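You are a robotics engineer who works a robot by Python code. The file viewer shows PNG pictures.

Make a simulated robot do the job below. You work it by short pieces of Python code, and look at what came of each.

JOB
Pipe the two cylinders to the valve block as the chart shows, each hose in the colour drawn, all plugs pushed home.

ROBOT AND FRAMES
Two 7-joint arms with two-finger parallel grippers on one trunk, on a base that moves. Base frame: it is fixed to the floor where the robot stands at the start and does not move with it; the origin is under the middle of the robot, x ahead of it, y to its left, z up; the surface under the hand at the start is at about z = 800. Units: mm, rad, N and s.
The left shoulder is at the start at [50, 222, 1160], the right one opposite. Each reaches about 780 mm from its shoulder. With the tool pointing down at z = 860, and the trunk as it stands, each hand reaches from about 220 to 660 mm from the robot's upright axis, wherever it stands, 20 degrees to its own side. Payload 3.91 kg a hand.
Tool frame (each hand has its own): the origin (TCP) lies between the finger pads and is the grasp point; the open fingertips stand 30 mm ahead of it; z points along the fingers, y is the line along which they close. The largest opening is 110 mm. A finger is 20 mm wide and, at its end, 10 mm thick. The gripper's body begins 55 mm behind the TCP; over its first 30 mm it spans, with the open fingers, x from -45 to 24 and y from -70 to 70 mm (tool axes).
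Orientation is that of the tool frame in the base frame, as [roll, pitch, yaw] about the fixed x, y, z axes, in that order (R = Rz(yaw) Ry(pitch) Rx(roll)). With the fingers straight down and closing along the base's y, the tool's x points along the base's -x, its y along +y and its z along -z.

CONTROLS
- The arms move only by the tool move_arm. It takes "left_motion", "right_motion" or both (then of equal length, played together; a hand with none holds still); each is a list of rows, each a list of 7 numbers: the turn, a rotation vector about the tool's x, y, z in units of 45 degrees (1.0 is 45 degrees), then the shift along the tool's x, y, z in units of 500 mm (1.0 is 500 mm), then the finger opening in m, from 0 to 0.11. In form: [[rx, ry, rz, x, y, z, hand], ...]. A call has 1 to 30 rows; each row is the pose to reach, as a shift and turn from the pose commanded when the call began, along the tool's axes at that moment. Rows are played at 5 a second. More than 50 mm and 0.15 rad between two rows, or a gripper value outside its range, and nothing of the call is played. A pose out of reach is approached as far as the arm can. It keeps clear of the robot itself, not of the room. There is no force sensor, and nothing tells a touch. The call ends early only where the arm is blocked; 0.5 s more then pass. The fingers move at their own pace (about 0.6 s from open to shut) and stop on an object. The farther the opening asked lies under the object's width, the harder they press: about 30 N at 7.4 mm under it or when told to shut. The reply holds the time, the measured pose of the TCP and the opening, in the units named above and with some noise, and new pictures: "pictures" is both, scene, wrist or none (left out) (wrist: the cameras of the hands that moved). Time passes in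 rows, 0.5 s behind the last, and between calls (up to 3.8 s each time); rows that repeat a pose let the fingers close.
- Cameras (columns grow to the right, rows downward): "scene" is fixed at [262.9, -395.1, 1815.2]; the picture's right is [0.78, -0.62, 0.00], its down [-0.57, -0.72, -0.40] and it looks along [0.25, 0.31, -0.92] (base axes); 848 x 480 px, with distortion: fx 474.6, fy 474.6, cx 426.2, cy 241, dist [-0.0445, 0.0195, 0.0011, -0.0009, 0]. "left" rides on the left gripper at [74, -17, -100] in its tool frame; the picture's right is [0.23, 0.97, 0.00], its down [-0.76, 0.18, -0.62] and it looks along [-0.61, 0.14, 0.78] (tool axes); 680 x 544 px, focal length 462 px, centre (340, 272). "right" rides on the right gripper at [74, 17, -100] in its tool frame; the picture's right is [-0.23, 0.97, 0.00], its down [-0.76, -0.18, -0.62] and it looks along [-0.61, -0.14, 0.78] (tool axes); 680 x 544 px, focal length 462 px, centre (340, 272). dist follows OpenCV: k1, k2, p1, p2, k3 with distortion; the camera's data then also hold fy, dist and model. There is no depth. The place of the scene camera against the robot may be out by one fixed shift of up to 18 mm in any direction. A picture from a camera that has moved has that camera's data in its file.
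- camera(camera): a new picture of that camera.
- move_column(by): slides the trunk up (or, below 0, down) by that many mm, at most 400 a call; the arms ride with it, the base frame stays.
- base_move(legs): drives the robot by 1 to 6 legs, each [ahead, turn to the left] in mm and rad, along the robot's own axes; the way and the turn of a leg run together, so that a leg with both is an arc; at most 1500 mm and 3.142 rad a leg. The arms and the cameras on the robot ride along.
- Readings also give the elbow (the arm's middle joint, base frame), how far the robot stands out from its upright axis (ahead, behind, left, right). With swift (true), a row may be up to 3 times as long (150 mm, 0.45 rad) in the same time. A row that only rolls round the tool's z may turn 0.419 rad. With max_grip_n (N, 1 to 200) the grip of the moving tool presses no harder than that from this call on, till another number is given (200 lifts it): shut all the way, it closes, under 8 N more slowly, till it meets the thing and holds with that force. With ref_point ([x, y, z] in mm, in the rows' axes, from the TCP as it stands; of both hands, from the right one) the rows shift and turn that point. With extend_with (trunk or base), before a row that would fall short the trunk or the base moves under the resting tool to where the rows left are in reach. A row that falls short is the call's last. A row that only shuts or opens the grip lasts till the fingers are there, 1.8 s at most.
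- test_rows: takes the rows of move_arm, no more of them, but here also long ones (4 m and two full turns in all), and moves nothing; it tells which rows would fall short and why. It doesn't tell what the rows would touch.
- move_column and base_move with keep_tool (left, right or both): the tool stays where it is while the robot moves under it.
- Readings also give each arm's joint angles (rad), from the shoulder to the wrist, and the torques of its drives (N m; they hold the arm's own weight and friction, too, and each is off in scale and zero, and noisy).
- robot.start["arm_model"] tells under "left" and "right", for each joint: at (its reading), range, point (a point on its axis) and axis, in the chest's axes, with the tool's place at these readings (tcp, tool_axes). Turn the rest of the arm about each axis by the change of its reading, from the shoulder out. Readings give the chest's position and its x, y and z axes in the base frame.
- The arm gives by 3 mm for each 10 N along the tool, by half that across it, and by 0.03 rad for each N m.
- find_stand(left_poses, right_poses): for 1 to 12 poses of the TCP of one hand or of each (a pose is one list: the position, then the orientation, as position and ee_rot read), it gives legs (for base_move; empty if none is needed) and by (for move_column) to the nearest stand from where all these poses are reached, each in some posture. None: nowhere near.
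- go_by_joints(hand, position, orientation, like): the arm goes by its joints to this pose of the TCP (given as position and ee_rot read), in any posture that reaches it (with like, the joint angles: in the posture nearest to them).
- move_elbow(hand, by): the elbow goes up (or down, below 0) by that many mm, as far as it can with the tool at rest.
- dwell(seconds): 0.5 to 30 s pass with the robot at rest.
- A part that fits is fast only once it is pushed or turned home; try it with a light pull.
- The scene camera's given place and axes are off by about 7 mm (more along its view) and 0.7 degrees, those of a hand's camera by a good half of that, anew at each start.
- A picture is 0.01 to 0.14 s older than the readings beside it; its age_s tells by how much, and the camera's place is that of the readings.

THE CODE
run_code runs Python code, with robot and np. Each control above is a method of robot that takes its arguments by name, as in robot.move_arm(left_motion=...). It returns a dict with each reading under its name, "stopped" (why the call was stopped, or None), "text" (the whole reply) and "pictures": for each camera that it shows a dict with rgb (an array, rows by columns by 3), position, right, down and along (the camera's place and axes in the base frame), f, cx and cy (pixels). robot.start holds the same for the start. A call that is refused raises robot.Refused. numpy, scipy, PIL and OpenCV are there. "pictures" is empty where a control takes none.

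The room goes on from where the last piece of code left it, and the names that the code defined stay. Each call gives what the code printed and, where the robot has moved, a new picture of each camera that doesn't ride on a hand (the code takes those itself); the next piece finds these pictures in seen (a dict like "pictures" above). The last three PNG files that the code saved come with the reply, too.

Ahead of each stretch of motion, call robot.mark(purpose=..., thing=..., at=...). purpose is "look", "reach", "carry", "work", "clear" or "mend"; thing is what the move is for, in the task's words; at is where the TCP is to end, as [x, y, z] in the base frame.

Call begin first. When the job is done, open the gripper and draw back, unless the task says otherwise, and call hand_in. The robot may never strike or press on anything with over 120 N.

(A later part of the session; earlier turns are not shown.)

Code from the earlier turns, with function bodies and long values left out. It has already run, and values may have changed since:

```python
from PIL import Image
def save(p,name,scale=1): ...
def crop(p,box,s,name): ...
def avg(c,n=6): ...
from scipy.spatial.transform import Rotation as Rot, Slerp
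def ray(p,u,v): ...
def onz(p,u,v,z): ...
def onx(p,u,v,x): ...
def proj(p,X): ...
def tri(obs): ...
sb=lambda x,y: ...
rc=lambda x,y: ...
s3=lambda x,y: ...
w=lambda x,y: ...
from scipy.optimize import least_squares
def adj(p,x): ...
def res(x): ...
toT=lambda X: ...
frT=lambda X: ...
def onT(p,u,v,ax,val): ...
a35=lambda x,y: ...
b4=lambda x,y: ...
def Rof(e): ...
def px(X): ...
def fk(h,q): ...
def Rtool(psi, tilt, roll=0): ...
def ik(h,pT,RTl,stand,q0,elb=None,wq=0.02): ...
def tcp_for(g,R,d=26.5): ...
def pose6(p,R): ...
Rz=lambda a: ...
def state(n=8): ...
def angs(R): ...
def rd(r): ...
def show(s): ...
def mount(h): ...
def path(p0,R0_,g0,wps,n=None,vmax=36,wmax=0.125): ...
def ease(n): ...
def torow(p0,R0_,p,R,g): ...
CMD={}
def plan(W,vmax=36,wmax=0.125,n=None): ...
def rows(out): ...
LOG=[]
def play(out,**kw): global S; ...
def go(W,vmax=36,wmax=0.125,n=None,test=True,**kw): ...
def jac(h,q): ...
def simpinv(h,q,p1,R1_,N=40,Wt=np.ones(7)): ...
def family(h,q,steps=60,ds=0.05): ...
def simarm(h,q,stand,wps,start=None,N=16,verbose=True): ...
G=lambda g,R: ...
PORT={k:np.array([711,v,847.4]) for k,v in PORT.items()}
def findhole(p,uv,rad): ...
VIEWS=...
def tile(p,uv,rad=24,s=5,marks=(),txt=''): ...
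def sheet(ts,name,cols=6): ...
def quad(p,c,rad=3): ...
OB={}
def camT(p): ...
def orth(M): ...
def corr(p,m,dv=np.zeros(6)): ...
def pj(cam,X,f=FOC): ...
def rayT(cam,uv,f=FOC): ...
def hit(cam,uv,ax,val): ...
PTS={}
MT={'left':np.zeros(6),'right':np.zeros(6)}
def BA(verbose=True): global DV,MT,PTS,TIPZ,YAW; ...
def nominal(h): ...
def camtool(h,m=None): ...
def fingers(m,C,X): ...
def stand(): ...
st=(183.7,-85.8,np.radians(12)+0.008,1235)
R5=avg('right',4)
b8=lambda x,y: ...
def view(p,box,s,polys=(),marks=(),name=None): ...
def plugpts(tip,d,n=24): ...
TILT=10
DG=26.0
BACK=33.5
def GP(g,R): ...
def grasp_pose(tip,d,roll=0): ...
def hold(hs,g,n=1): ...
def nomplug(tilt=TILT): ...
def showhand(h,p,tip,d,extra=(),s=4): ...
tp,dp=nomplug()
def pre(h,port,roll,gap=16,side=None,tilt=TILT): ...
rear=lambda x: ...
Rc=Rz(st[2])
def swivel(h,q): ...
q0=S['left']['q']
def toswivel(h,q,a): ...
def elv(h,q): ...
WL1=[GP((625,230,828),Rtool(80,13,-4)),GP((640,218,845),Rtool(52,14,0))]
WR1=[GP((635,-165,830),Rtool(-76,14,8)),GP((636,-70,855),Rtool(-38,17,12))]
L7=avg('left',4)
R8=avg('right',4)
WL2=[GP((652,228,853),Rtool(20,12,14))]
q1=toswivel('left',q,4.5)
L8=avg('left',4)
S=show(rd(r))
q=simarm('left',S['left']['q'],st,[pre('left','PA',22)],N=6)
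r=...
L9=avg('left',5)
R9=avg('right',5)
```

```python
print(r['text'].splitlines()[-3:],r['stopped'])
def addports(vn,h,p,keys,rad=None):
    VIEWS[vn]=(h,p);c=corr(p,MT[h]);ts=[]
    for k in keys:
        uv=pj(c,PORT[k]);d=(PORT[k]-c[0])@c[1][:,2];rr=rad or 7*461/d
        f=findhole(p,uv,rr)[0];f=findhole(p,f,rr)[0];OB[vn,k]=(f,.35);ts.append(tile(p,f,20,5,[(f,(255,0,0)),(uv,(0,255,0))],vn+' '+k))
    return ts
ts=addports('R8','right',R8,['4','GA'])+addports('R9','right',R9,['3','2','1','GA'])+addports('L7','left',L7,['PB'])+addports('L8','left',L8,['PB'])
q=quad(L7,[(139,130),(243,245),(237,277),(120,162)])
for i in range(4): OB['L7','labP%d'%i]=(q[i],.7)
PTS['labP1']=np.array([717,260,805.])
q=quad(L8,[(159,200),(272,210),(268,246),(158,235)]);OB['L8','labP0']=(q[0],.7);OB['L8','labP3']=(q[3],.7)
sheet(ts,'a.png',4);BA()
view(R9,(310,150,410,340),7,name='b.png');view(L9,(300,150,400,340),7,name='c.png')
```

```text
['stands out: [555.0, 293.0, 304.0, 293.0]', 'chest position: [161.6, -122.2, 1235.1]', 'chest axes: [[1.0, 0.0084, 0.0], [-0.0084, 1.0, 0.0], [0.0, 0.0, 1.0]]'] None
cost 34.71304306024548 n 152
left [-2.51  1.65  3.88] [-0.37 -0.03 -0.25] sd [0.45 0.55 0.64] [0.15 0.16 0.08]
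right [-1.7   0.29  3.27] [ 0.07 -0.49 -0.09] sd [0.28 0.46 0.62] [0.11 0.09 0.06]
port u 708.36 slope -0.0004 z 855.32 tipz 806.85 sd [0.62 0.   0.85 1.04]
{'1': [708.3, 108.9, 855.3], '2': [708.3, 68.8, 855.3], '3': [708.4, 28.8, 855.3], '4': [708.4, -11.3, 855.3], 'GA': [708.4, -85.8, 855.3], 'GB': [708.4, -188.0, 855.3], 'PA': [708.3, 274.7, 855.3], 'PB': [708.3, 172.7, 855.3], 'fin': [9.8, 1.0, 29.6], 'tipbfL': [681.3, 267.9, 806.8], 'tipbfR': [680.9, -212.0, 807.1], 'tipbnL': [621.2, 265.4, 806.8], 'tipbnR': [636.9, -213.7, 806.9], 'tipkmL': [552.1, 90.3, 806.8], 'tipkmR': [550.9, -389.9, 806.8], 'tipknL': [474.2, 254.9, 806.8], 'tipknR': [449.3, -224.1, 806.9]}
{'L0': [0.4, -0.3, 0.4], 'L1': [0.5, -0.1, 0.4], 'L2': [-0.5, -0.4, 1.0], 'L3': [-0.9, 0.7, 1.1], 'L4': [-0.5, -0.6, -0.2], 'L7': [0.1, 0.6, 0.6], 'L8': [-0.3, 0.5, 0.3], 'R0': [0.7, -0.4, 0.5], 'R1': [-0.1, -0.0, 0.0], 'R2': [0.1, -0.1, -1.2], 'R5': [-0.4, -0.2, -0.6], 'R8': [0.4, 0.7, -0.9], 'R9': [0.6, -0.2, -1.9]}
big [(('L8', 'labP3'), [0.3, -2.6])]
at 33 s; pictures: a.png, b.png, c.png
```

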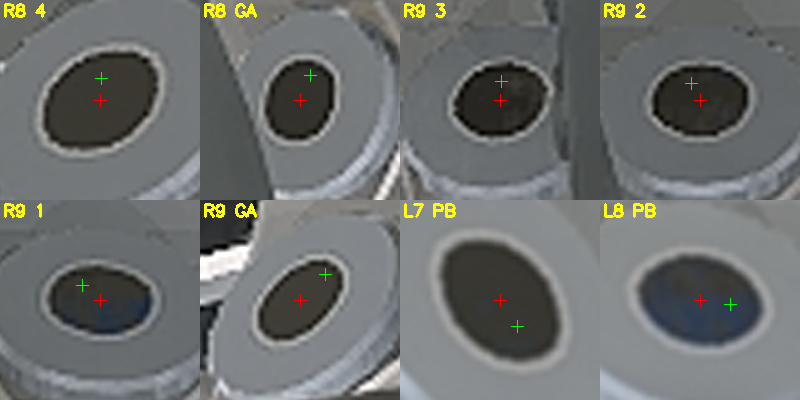

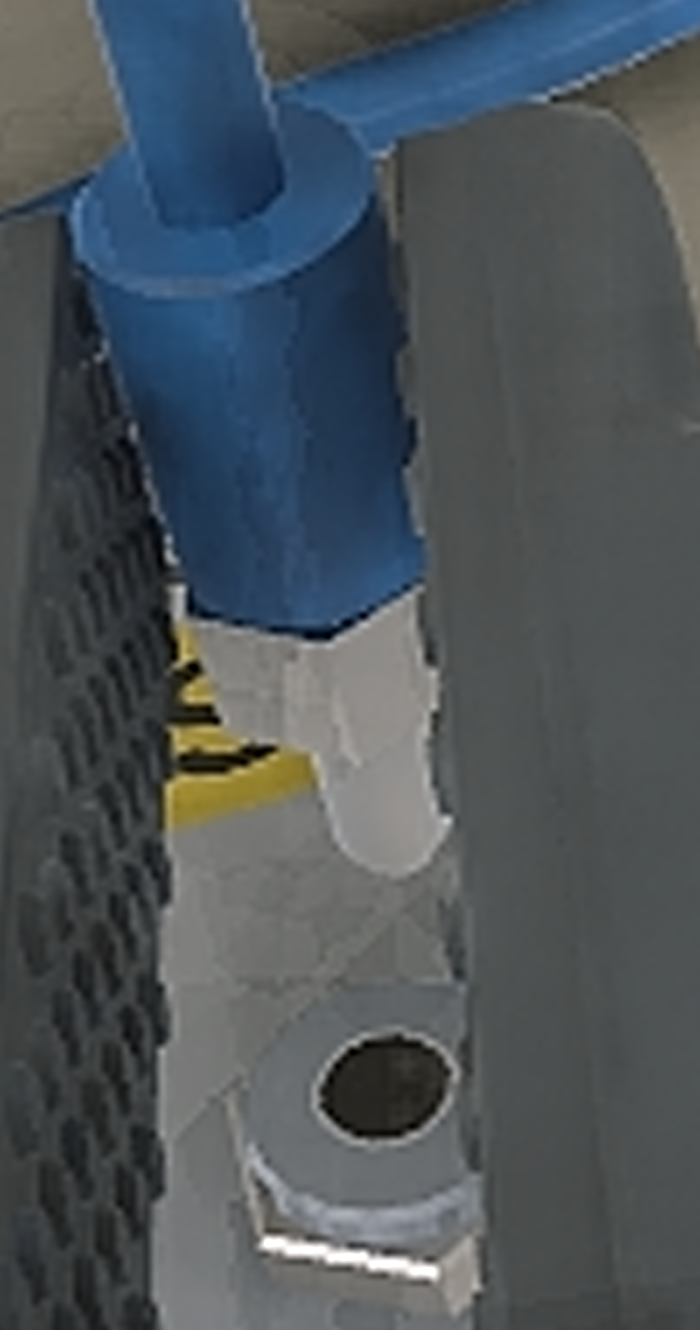

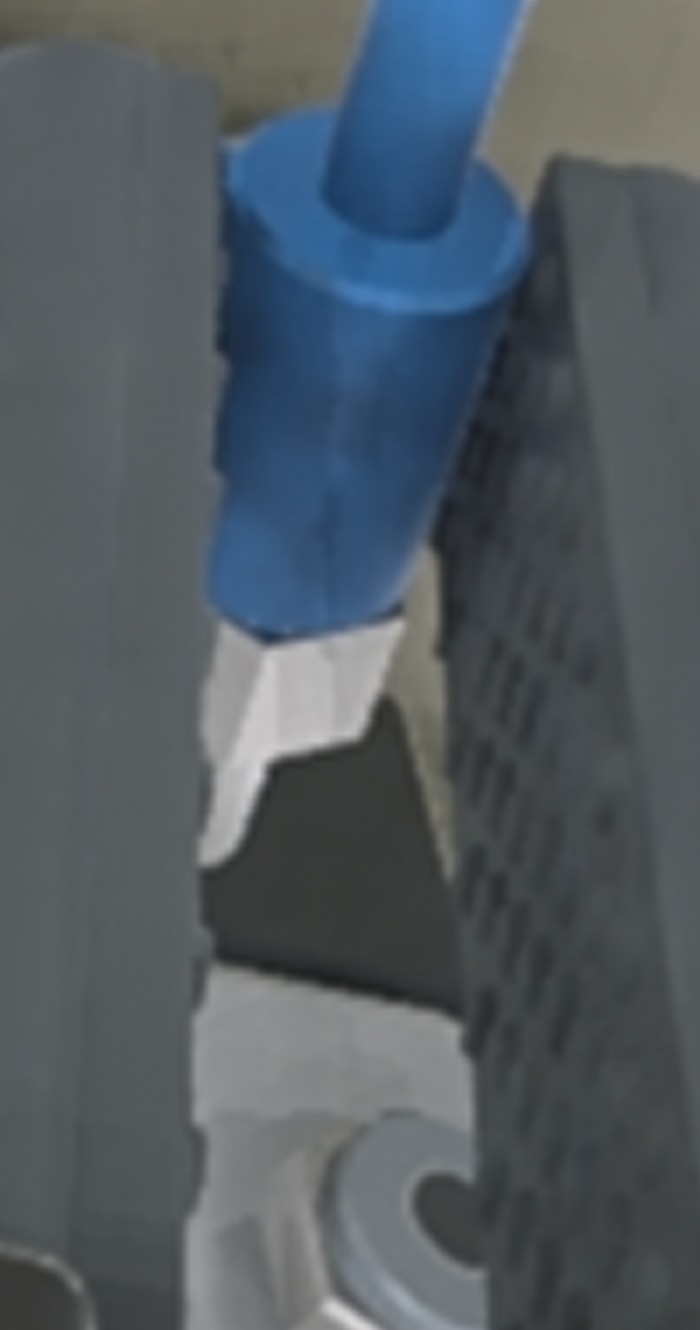

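```python
LP=42.3
def plugpts(tip,d,n=24):
    d=np.array(d,float);d/=np.linalg.norm(d);a=np.cross(d,[0,0,1.]) if abs(d[2])<.9 else np.cross(d,[1.,0,0]);a/=np.linalg.norm(a);b=np.cross(a,d)
    t=np.linspace(0,2*np.pi,n+1)
    return [tip-d*s+r*(np.outer(np.cos(t),a)+np.outer(np.sin(t),b)) for s,r in [(0.7,1.8),(1.7,2.65),(3.2,3.05),(22.2,6.5),(LP,6.4)]]
def fitplug(h,rear=(),side=(),tipp=(),front=(),org=None,s=7,zp=DG,zs=0.8,tilt=TILT):
    c=camtool(h);org=np.array(org if org is not None else ((310,150) if h=='right' else (300,150)),float)
    ry=lambda L:[rayT(c,org+np.array(q)/s) for q in L]
    Rr,Rs,Rt,Rf=ry(rear),ry(side),ry(tipp),ry(front)
    def un(x):
        d=np.array([-np.cos(x[3])*np.cos(x[4]),np.sin(x[4]),np.sin(x[3])*np.cos(x[4])]);g=np.array([0,x[1],x[2]]);return g+x[0]*d,d
    def f(x):
        t,d=un(x);r=[]
        for RR_,s_,rad in ((Rr,LP,6.4),(Rf,22.2,6.5)):
            for o,e in RR_:
                cen=t-s_*d;X=o+e*((cen-o)@d)/(e@d);r.append((np.linalg.norm(X-cen)-rad)/.2)
        for o,e in Rs:
            n=np.cross(e,d);r.append((abs((o-t)@n)/np.linalg.norm(n)-6.5)/.2)
        for o,e in Rt:
            ss=np.linspace(3.2,14,60);Pp=t-np.outer(ss,d)-o;r.append((np.linalg.norm(Pp-np.outer(Pp@e,e),axis=1).min()-3.05)/.15)
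        return r+[(x[0]-BACK)/3,x[1]/.4,(x[2]-zp)/zs,(x[3]-np.radians(tilt))/.06,x[4]/.02]
    so=least_squares(f,[BACK,0,zp,np.radians(tilt),0]);x=so.x
    print(h,'tip ahead %.2f y %.2f z %.2f pitch %.2f yaw %.2f cost %.1f'%(x[0],x[1],x[2],np.degrees(x[3]),np.degrees(x[4]),so.cost))
    return un(x)
PG={}
PG['right']=fitplug('right',rear=[(73,215),(100,272),(180,296),(280,277),(350,222),(372,165),(350,118),(310,100),(105,165)],side=[(100,320),(147,470),(185,590)],tipp=[(320,775),(332,835),(360,866),(400,876),(432,858),(447,825)],zp=27)
PG['left']=fitplug('left',rear=[(229,175),(262,243),(330,290),(420,313),(495,298),(530,245),(505,185),(300,112),(250,135)],side=[(490,360),(455,460),(415,570)],tipp=[(268,770),(252,820),(235,853),(208,868)],zp=25.8)
def ov(h,p,extra=(),s=7):
    c=camtool(h);box=(310,150,410,340) if h=='right' else (300,150,400,340)
    return view(p,box,s,[(pj(c,x),(255,0,0)) for x in plugpts(*PG[h])]+list(extra))
Image.fromarray(np.hstack([ov('left',L9),ov('right',R9)])).save('a.png')
def toolpose(h,cam):
    o,M=camtool(h);R=cam[1]@M.T;return cam[0]-R@o,R
p_,R_=toolpose('right',corr(R9,MT['right'],DV['R9']));print(p_,CMD['right'][0],angs(R_))
print('port - tip',PORT['3']-(p_+R_@PG['right'][0]),'dir',R_@PG['right'][1]*57.3)
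```

```text
right tip ahead 30.63 y 0.10 z 26.49 pitch 9.46 yaw -0.57 cost 4.9
left tip ahead 33.73 y 0.00 z 25.29 pitch 10.13 yaw 0.17 cost 1.6
[655.2   29.85 880.76] [655.53  30.78 880.24] [-0.14  9.98  8.12]
port - tip [17.93 -4.44  0.13] dir [57.29 -0.78  0.43]
at 33 s; pictures: a.png
```

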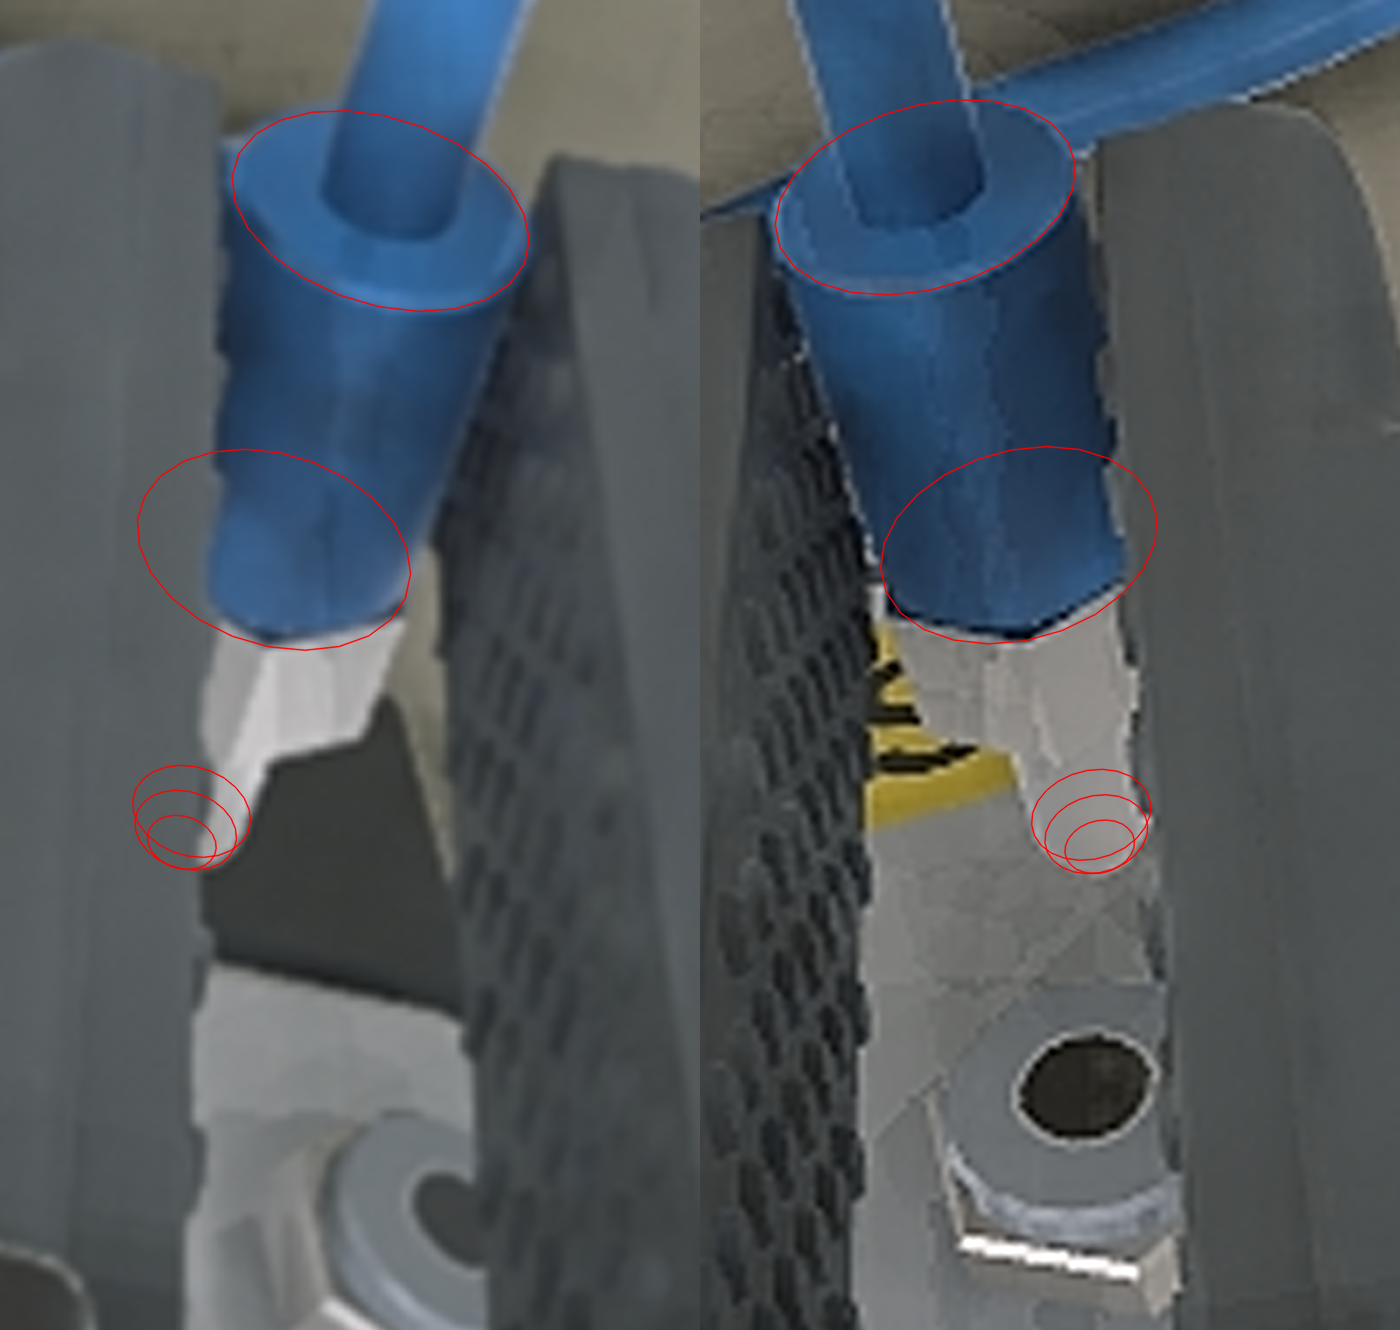

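```python
def locate(h,p,keys,extra=None,name=None):
    c0_=corr(p,MT[h]);ob=[];ts=[]
    for k in keys:
        uv=pj(c0_,PORT[k]);d=(PORT[k]-c0_[0])@c0_[1][:,2];rr=7*461/d
        rr=min(rr,uv[0]-2,678-uv[0])
        f=findhole(p,uv,rr)[0];f2=findhole(p,f,min(rr,f[0]-2,678-f[0]));f=f2[0];ob.append((PORT[k],f,.35));ts.append(tile(p,f,20,5,[(f,(255,0,0)),(uv,(0,255,0))],k))
    for X,uv,sg in (extra or []): ob.append((X,np.array(uv),sg));ts.append(tile(p,uv,20,5,[(uv,(255,0,0)),(pj(c0_,X),(0,255,0))],'x'))
    def f(x):
        c=corr(p,MT[h],x);return np.r_[np.ravel([(pj(c,X)-uv)/sg for X,uv,sg in ob]),x[:3]/1.2,x[3:]/0.0015]
    so=least_squares(f,np.zeros(6),x_scale='jac');print(h,'locate shift',so.x[:3],'cost %.1f'%so.cost)
    if name and ts: sheet(ts,name,len(ts))
    return corr(p,MT[h],so.x),ts
def tiperr(h,cam,port):
    p_,R_=toolpose(h,cam);e=PORT[port]-(p_+R_@PG[h][0]);d=R_@PG[h][1]
    print(h,'port-tip',e,'yaw %.1f pitch %.1f'%(np.degrees(d[1]),np.degrees(d[2])),'tcp-cmd',p_-CMD[h][0]);return e,d
def feed_rows(h,e,d,depth,straight=True):
    """line up (turning about the tip) until 3 mm before the port, then straight in to the given depth"""
    p0,R0_,g=CMD[h];tip0=p0+R0_@PG[h][0]
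    rv=np.cross(d,[1,0,0.]) if straight else np.zeros(3)
    xs=[];total=e[0]+depth;n=max(3,int(np.ceil(total/4.5))+1)
    for s_ in ease(n):
        x=total*s_;k=np.clip(x/max(e[0]-4,2),0,1);k=k*k*(3-2*k)
        R=Rot.from_rotvec(rv*k).as_matrix()@R0_;xs.append((tip0+np.array([x,e[1]*k,e[2]*k])-R@PG[h][0],R,g))
    return xs
e,d=tiperr('right',corr(R9,MT['right'],DV['R9']),'3')
out={'right':feed_rows('right',e,d,5)}
robot.mark(purpose='carry',thing='blue hose plug into valve port 3',at=list(map(float,frT(out['right'][-1][0]))))
r=play(out);show(S);print(S['right']['tq'],LOG[-2]['right']['tq'])
R10=avg('right',4);c,ts=locate('right',R10,['2','1'],name='b.png');tiperr('right',c,'3')
def portov(cam,k): 
    t=np.linspace(0,2*np.pi,25);return [(pj(cam,PORT[k]+r_*np.c_[0*t,np.cos(t),np.sin(t)]),(0,255,0)) for r_ in (3.5,)]
Image.fromarray(ov('right',R10,portov(c,'3'))).save('a.png');save(R10,'c.png',1.5)
```

```text
right port-tip [17.93 -4.44  0.13] yaw -0.8 pitch 0.4 tcp-cmd [-0.32 -0.93  0.52]
left p [647.83 220.92 876.4 ] psi,tilt,roll [20.35 11.81 13.9 ] g 12.9 el [348. 199. 992.] q [ 0.55  0.1  -0.37  1.38 -0.04 -1.78  0.39]
right p [676.68  25.04 881.2 ] psi,tilt,roll [0.77 9.15 8.41] g 12.8 el [ 451. -209. 1007.] q [ 0.62 -0.12 -0.57  1.26  0.23 -1.63  0.82]
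chest [ 183.14  -85.8  1235.1 ] base [162.1, -125.4, 0.012] t 34.7 stopped None
[13.57 -2.28  2.24  4.91 -0.54  0.64 -0.03] [11.78 -4.39  1.52  4.87  0.01  0.33  0.02]
right locate shift [ 0.54  0.17 -0.12] cost 0.2
right port-tip [-3.71  0.18 -0.61] yaw 0.2 pitch -0.4 tcp-cmd [-1.41 -1.28  1.37]
at 35 s; pictures: scene, b.png, a.png, c.png
```

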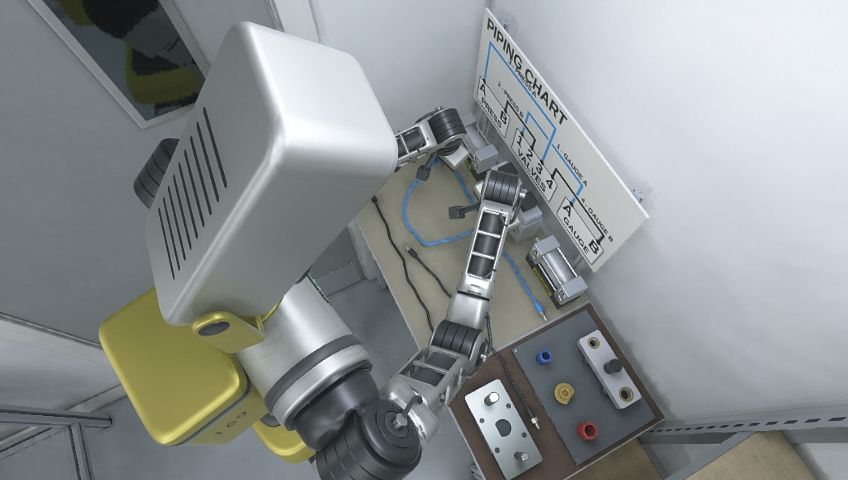

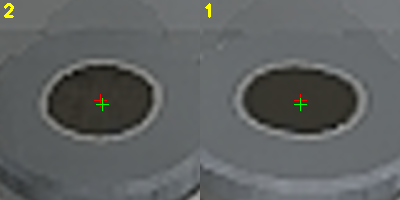

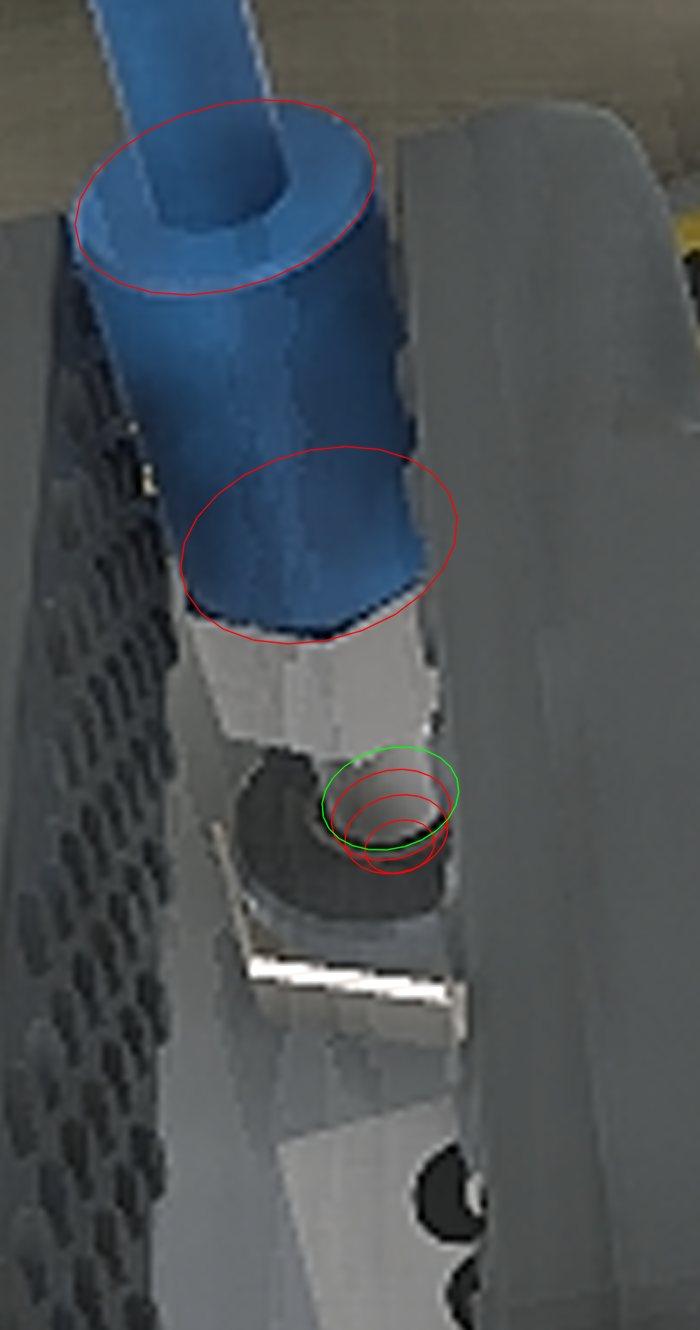

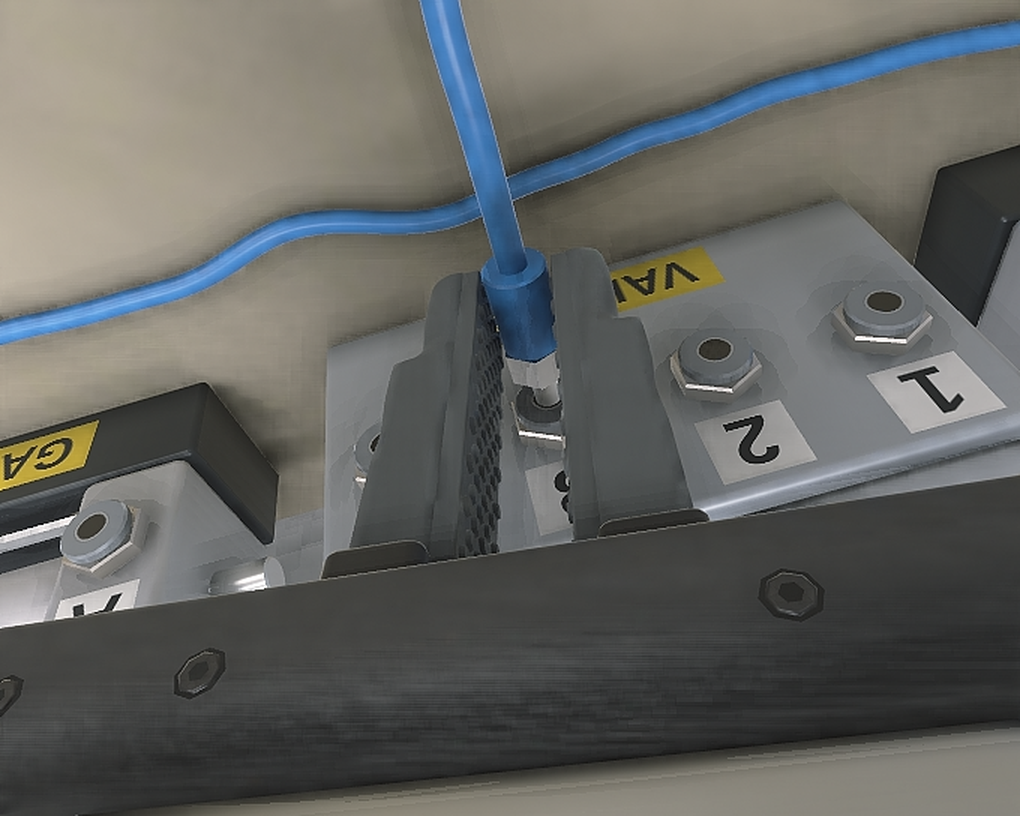

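```python
def shift_rows(h,dv,n,g=None):
    p0,R0_,g0=CMD[h];return [(p0+np.array(dv,float)*s_,R0_,g0 if g is None else g) for s_ in (ease(n) if n>1 else [1])]
out={'right':shift_rows('right',[13.2,0,0.4],5)}
robot.mark(purpose='work',thing='push blue plug home in valve port 3',at=list(map(float,frT(out['right'][-1][0]))))
r=play(out);show(S);print(S['right']['tq'],S['right']['p']-CMD['right'][0])
R11=avg('right',4);c,ts=locate('right',R11,['2','1']);tiperr('right',c,'3')
Image.fromarray(np.hstack([ov('right',R10),ov('right',R11,portov(c,'3'))])).save('a.png')
```

```text
left p [647.71 221.   876.8 ] psi,tilt,roll [20.35 11.81 13.9 ] g 12.9 el [348. 199. 992.] q [ 0.55  0.1  -0.37  1.38 -0.04 -1.78  0.39]
right p [685.86  25.15 880.7 ] psi,tilt,roll [0.81 8.85 7.85] g 12.8 el [ 458. -201. 1013.] q [ 0.66 -0.13 -0.56  1.2   0.23 -1.62  0.8 ]
chest [ 182.85  -85.86 1235.8 ] base [162.1, -125.5, 0.012] t 36.0 stopped None
[16.56 -1.66  2.81  5.31 -1.16  2.02 -0.08] [-6.04 -0.71 -0.34]
right locate shift [ 0.79 -0.21 -0.15] cost 0.3
right port-tip [-13.35   0.16  -0.49] yaw 0.3 pitch -0.8 tcp-cmd [-4.79 -1.16  1.11]
at 36 s; pictures: scene, a.png
```

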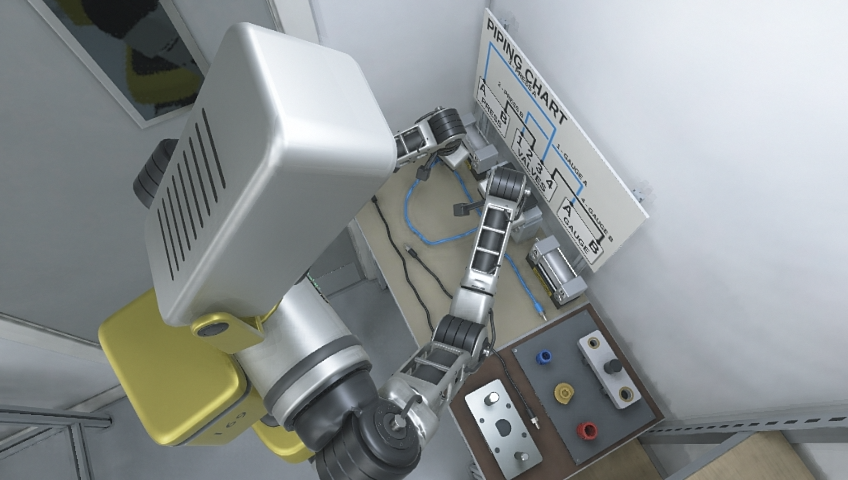

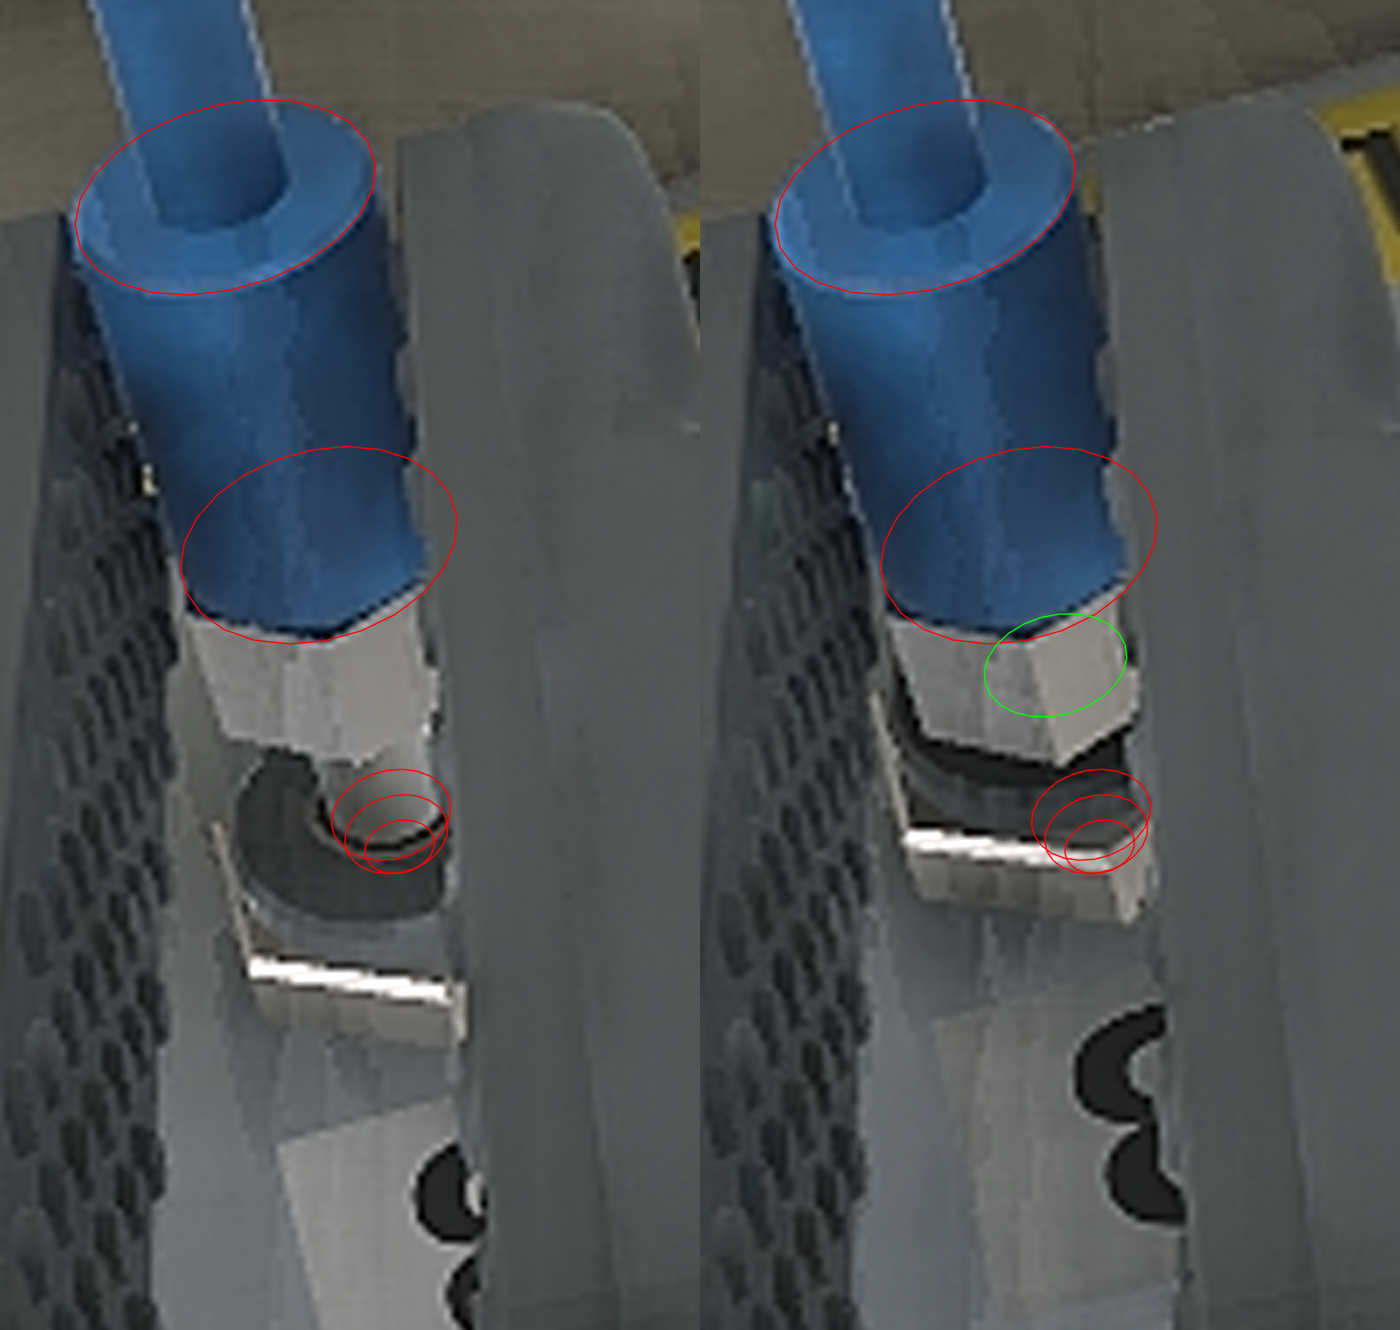

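```python
def force(h,tq,tq0,q):
    p,R,J=jac(h,np.array(q));r_=R@np.array([0,0,DG])/1000
    Jp=J[:3]+np.cross(J[3:].T,r_).T
    wt=1/np.array([1.2,1.2,.8,.6,.2,.2,.1])
    F=np.linalg.lstsq((Jp*wt).T,(np.array(tq)-tq0)*wt,rcond=None)[0];return Rc@F
tq0=LOG[-3]['right']['tq'];print(tq0,force('right',LOG[-2]['right']['tq'],tq0,S['right']['q']),force('right',S['right']['tq'],tq0,S['right']['q']))
r=play({'right':shift_rows('right',[3.2,0,0],2)});print(S['right']['tq'],S['right']['p']-CMD['right'][0],force('right',S['right']['tq'],tq0,S['right']['q']))
R12=avg('right',4);c,ts=locate('right',R12,['2','1']);tiperr('right',c,'3')
Image.fromarray(np.hstack([ov('right',R11),ov('right',R12,portov(c,'3'))])).save('a.png')
```

```text
[11.78 -4.39  1.52  4.87  0.01  0.33  0.02] [ 3.05 -1.06  0.42] [ 9.89  1.69 -0.41]
[19.42 -1.56  3.5   6.6  -1.96  3.28 -0.11] [-7.3  -0.2  -0.04] [16.27  3.3   1.23]
right locate shift [ 0.73 -0.42 -0.51] cost 0.4
right port-tip [-14.26   0.11  -0.48] yaw 0.2 pitch -1.2 tcp-cmd [-6.91 -0.96  1.35]
at 37 s; pictures: scene, a.png
```

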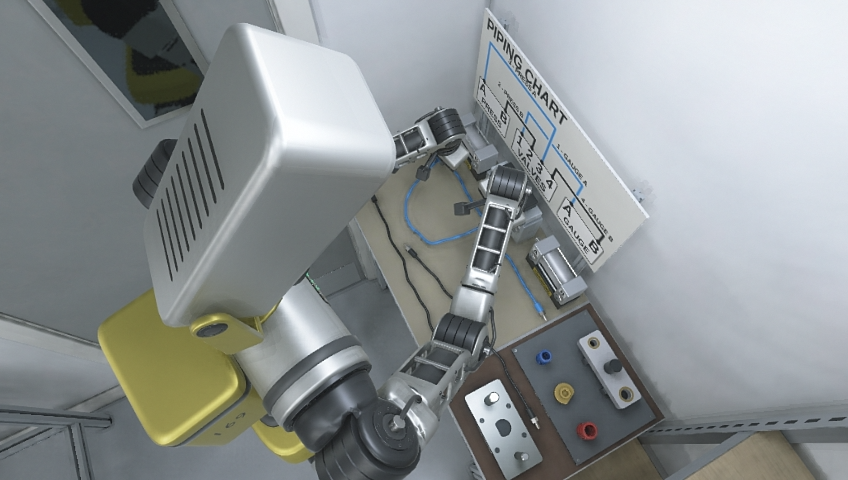

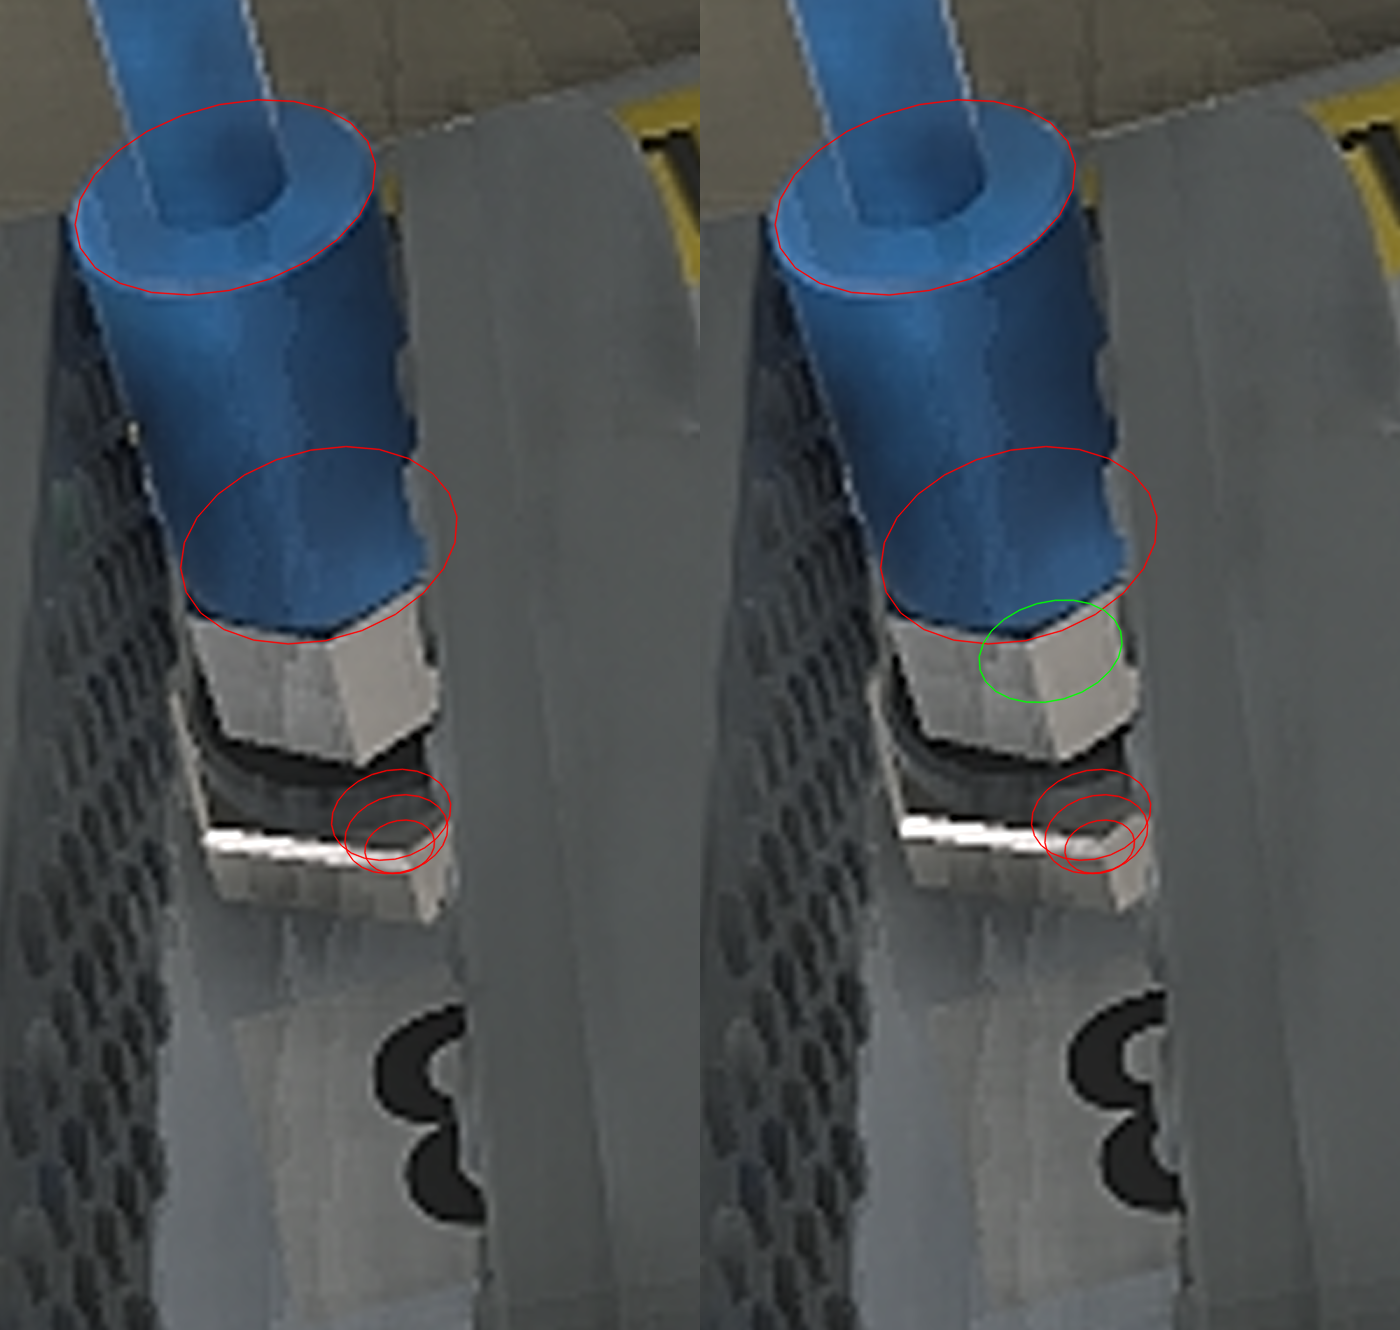

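```python
r=play({'right':shift_rows('right',[2.5,0,0],2)});print(S['right']['tq'],force('right',S['right']['tq'],tq0,S['right']['q']))
R13=avg('right',4);c,ts=locate('right',R13,['2','1']);e,d=tiperr('right',c,'3')
lag=CMD['right'][0][0]-toolpose('right',c)[0][0]
robot.mark(purpose='work',thing='light pull on blue plug in valve port 3',at=list(map(float,frT(CMD['right'][0]-[lag+3,0,0]))))
r=play({'right':shift_rows('right',[-(lag+3.0),0,0],4)});print(S['right']['tq'],force('right',S['right']['tq'],tq0,S['right']['q']))
R14=avg('right',4);c,ts=locate('right',R14,['2','1']);e,d=tiperr('right',c,'3')
Image.fromarray(np.hstack([ov('right',R13),ov('right',R14,portov(c,'3'))])).save('a.png')
```

```text
[20.19 -0.57  4.03  6.03 -2.39  4.08 -0.17] [20.89  4.89 -1.85]
right locate shift [ 0.37 -0.67 -0.67] cost 0.6
right port-tip [-14.26   0.08  -0.22] yaw 0.1 pitch -1.5 tcp-cmd [-9.25 -0.91  1.28]
[11.44 -4.48  0.74  5.51  0.42 -0.25 -0.02] [-3.73 -1.15  2.62]
right locate shift [ 0.64 -0.84 -0.15] cost 0.4
right port-tip [-14.3    0.14  -0.44] yaw 0.0 pitch 0.1 tcp-cmd [ 2.3  -1.03  0.52]
at 38 s; pictures: scene, a.png
```

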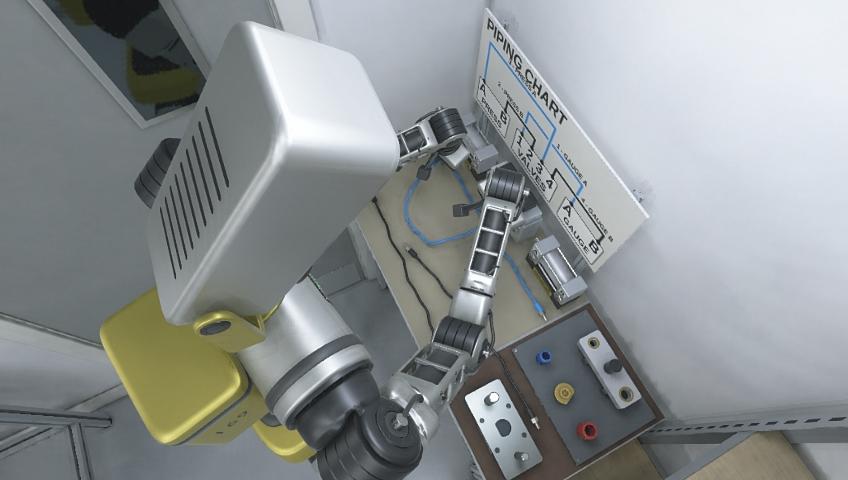

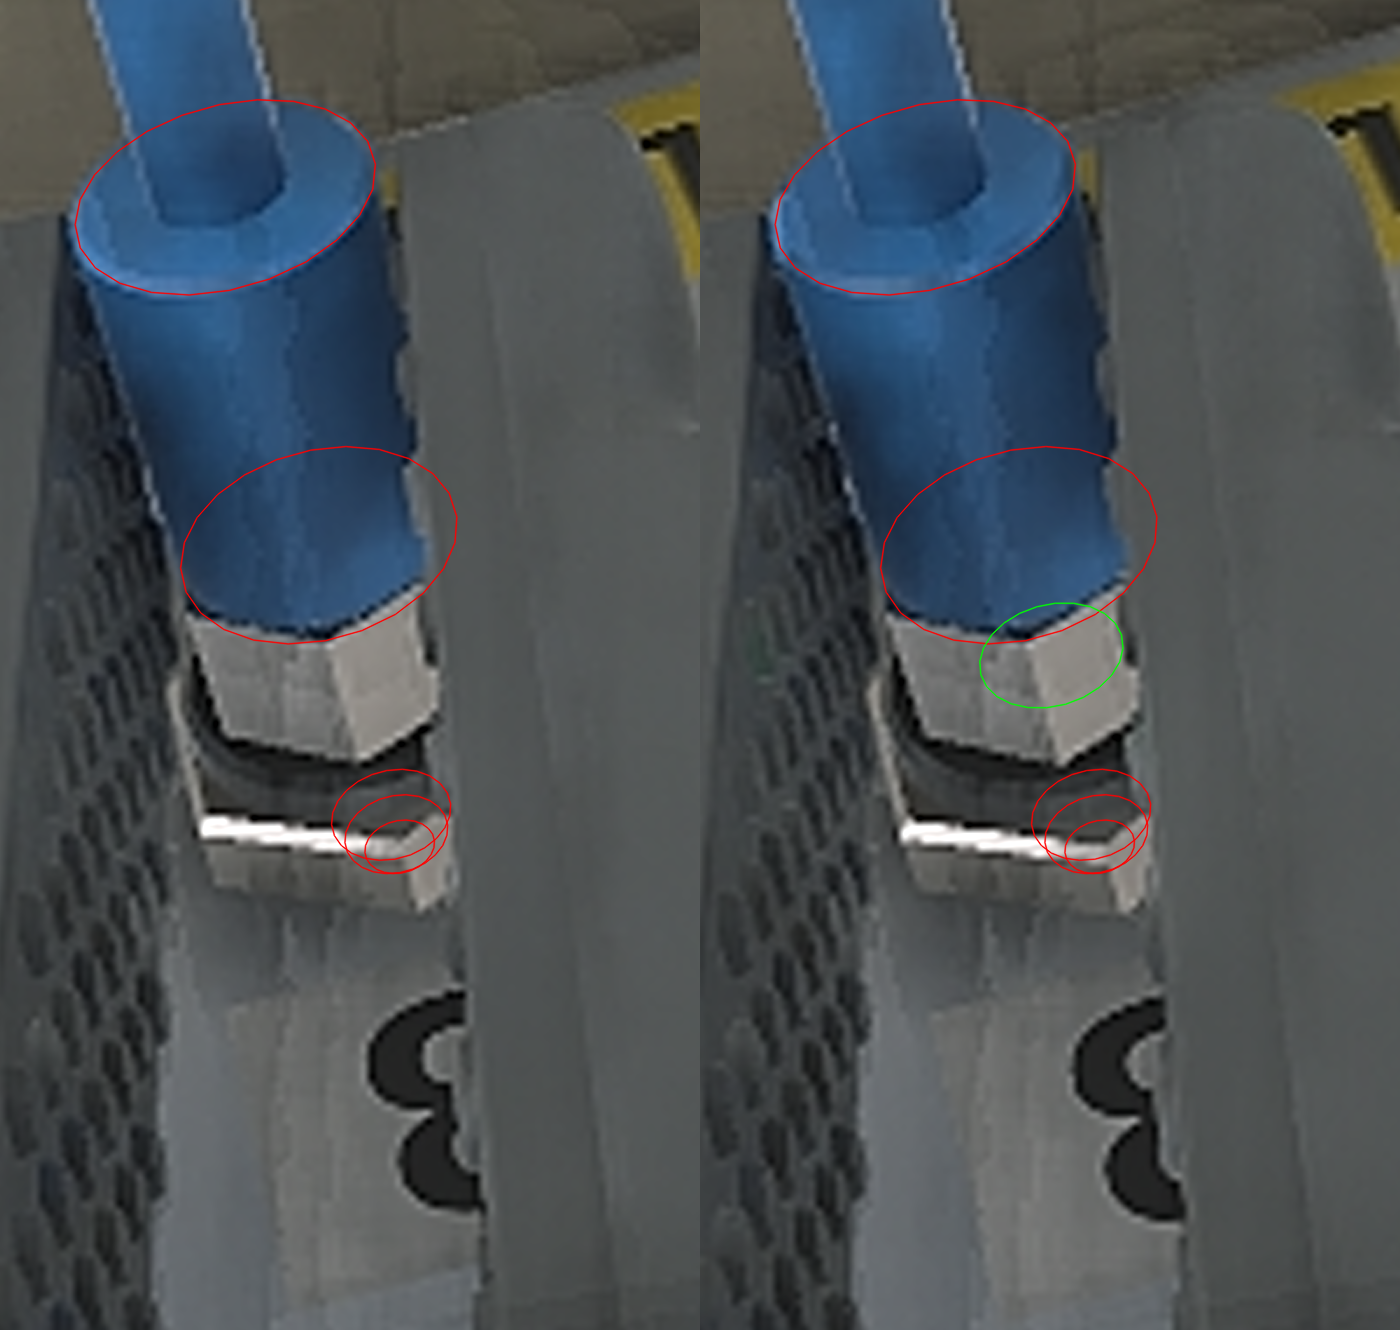

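```python
C={v:corr(VIEWS[v][1],MT[VIEWS[v][0]],DV[v]) for v in DV}
def tri2(obs):
    A=np.zeros((3,3));b=np.zeros(3)
    for c,uv in obs:
        o,d=rayT(c,uv);M=np.eye(3)-np.outer(d,d);A+=M;b+=M@o
    return np.linalg.solve(A,b)
print({k:PTS[k].round(1).tolist() for k in PTS if k.startswith('lab')})
print('capB top outer corner',tri2([(C['L2'],w(504,447)),(C['R5'],w(786,354)),(C['R2'],w(131,343))]))
print('capB top inner corner',tri2([(C['L2'],w(616,455)),(C['R5'],w(828,256)),(C['R2'],w(183,335))]))
print('upper tie rod at capB',tri2([(C['L2'],w(620,459)),(C['R5'],w(833,248)),(C['R2'],w(186,326))]))
print('valve block top front',hit(C['R2'],w(449,295),0,717),'valve',hit(C['R2'],w(466,333),0,722),'sol',hit(C['R2'],w(507,374),0,735))
print('capA press',hit(C['L4'],w(38,386),0,717),hit(C['L4'],w(85,455),0,717),'rod',hit(C['L4'],w(38,352),0,721))
print('wall corner',hit(C['L4'],w(240,300),2,800),hit(C['L4'],w(600,410),2,800))
save(R5,'a.png',1.5);save(robot.camera(camera='scene')['pictures']['scene'],'b.png',1.6)
```

```text
{'labG0': [716.7, -172.1, 805.6], 'labG1': [716.5, -101.8, 806.0], 'labG2': [716.6, -101.7, 824.2], 'labG3': [716.8, -172.1, 824.0], 'labP0': [716.2, 188.5, 806.4], 'labP1': [636.1, 172.3, 900.8], 'labP2': [716.1, 258.5, 824.9], 'labP3': [717.1, 188.9, 824.1], 'labV0': [717.1, 13.7, 805.9], 'labV1': [716.8, 83.6, 806.1], 'labV2': [716.0, 83.6, 824.5], 'labV3': [716.6, 13.9, 824.1]}
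capB top outer corner [ 721.01 -202.44  886.84]
capB top inner corner [ 720.17 -173.15  886.28]
upper tie rod at capB [ 723.49 -172.15  882.91]
valve block top front [717.   -29.52 888.95] valve [722.   -23.58 909.26] sol [735.    -5.72 930.59]
capA press [717.   259.89 889.59] [717.   287.08 888.37] rod [721.   257.11 883.22]
wall corner [732.7  314.42 800.  ] [598.18 312.11 800.  ]
at 38 s; pictures: a.png, b.png
```

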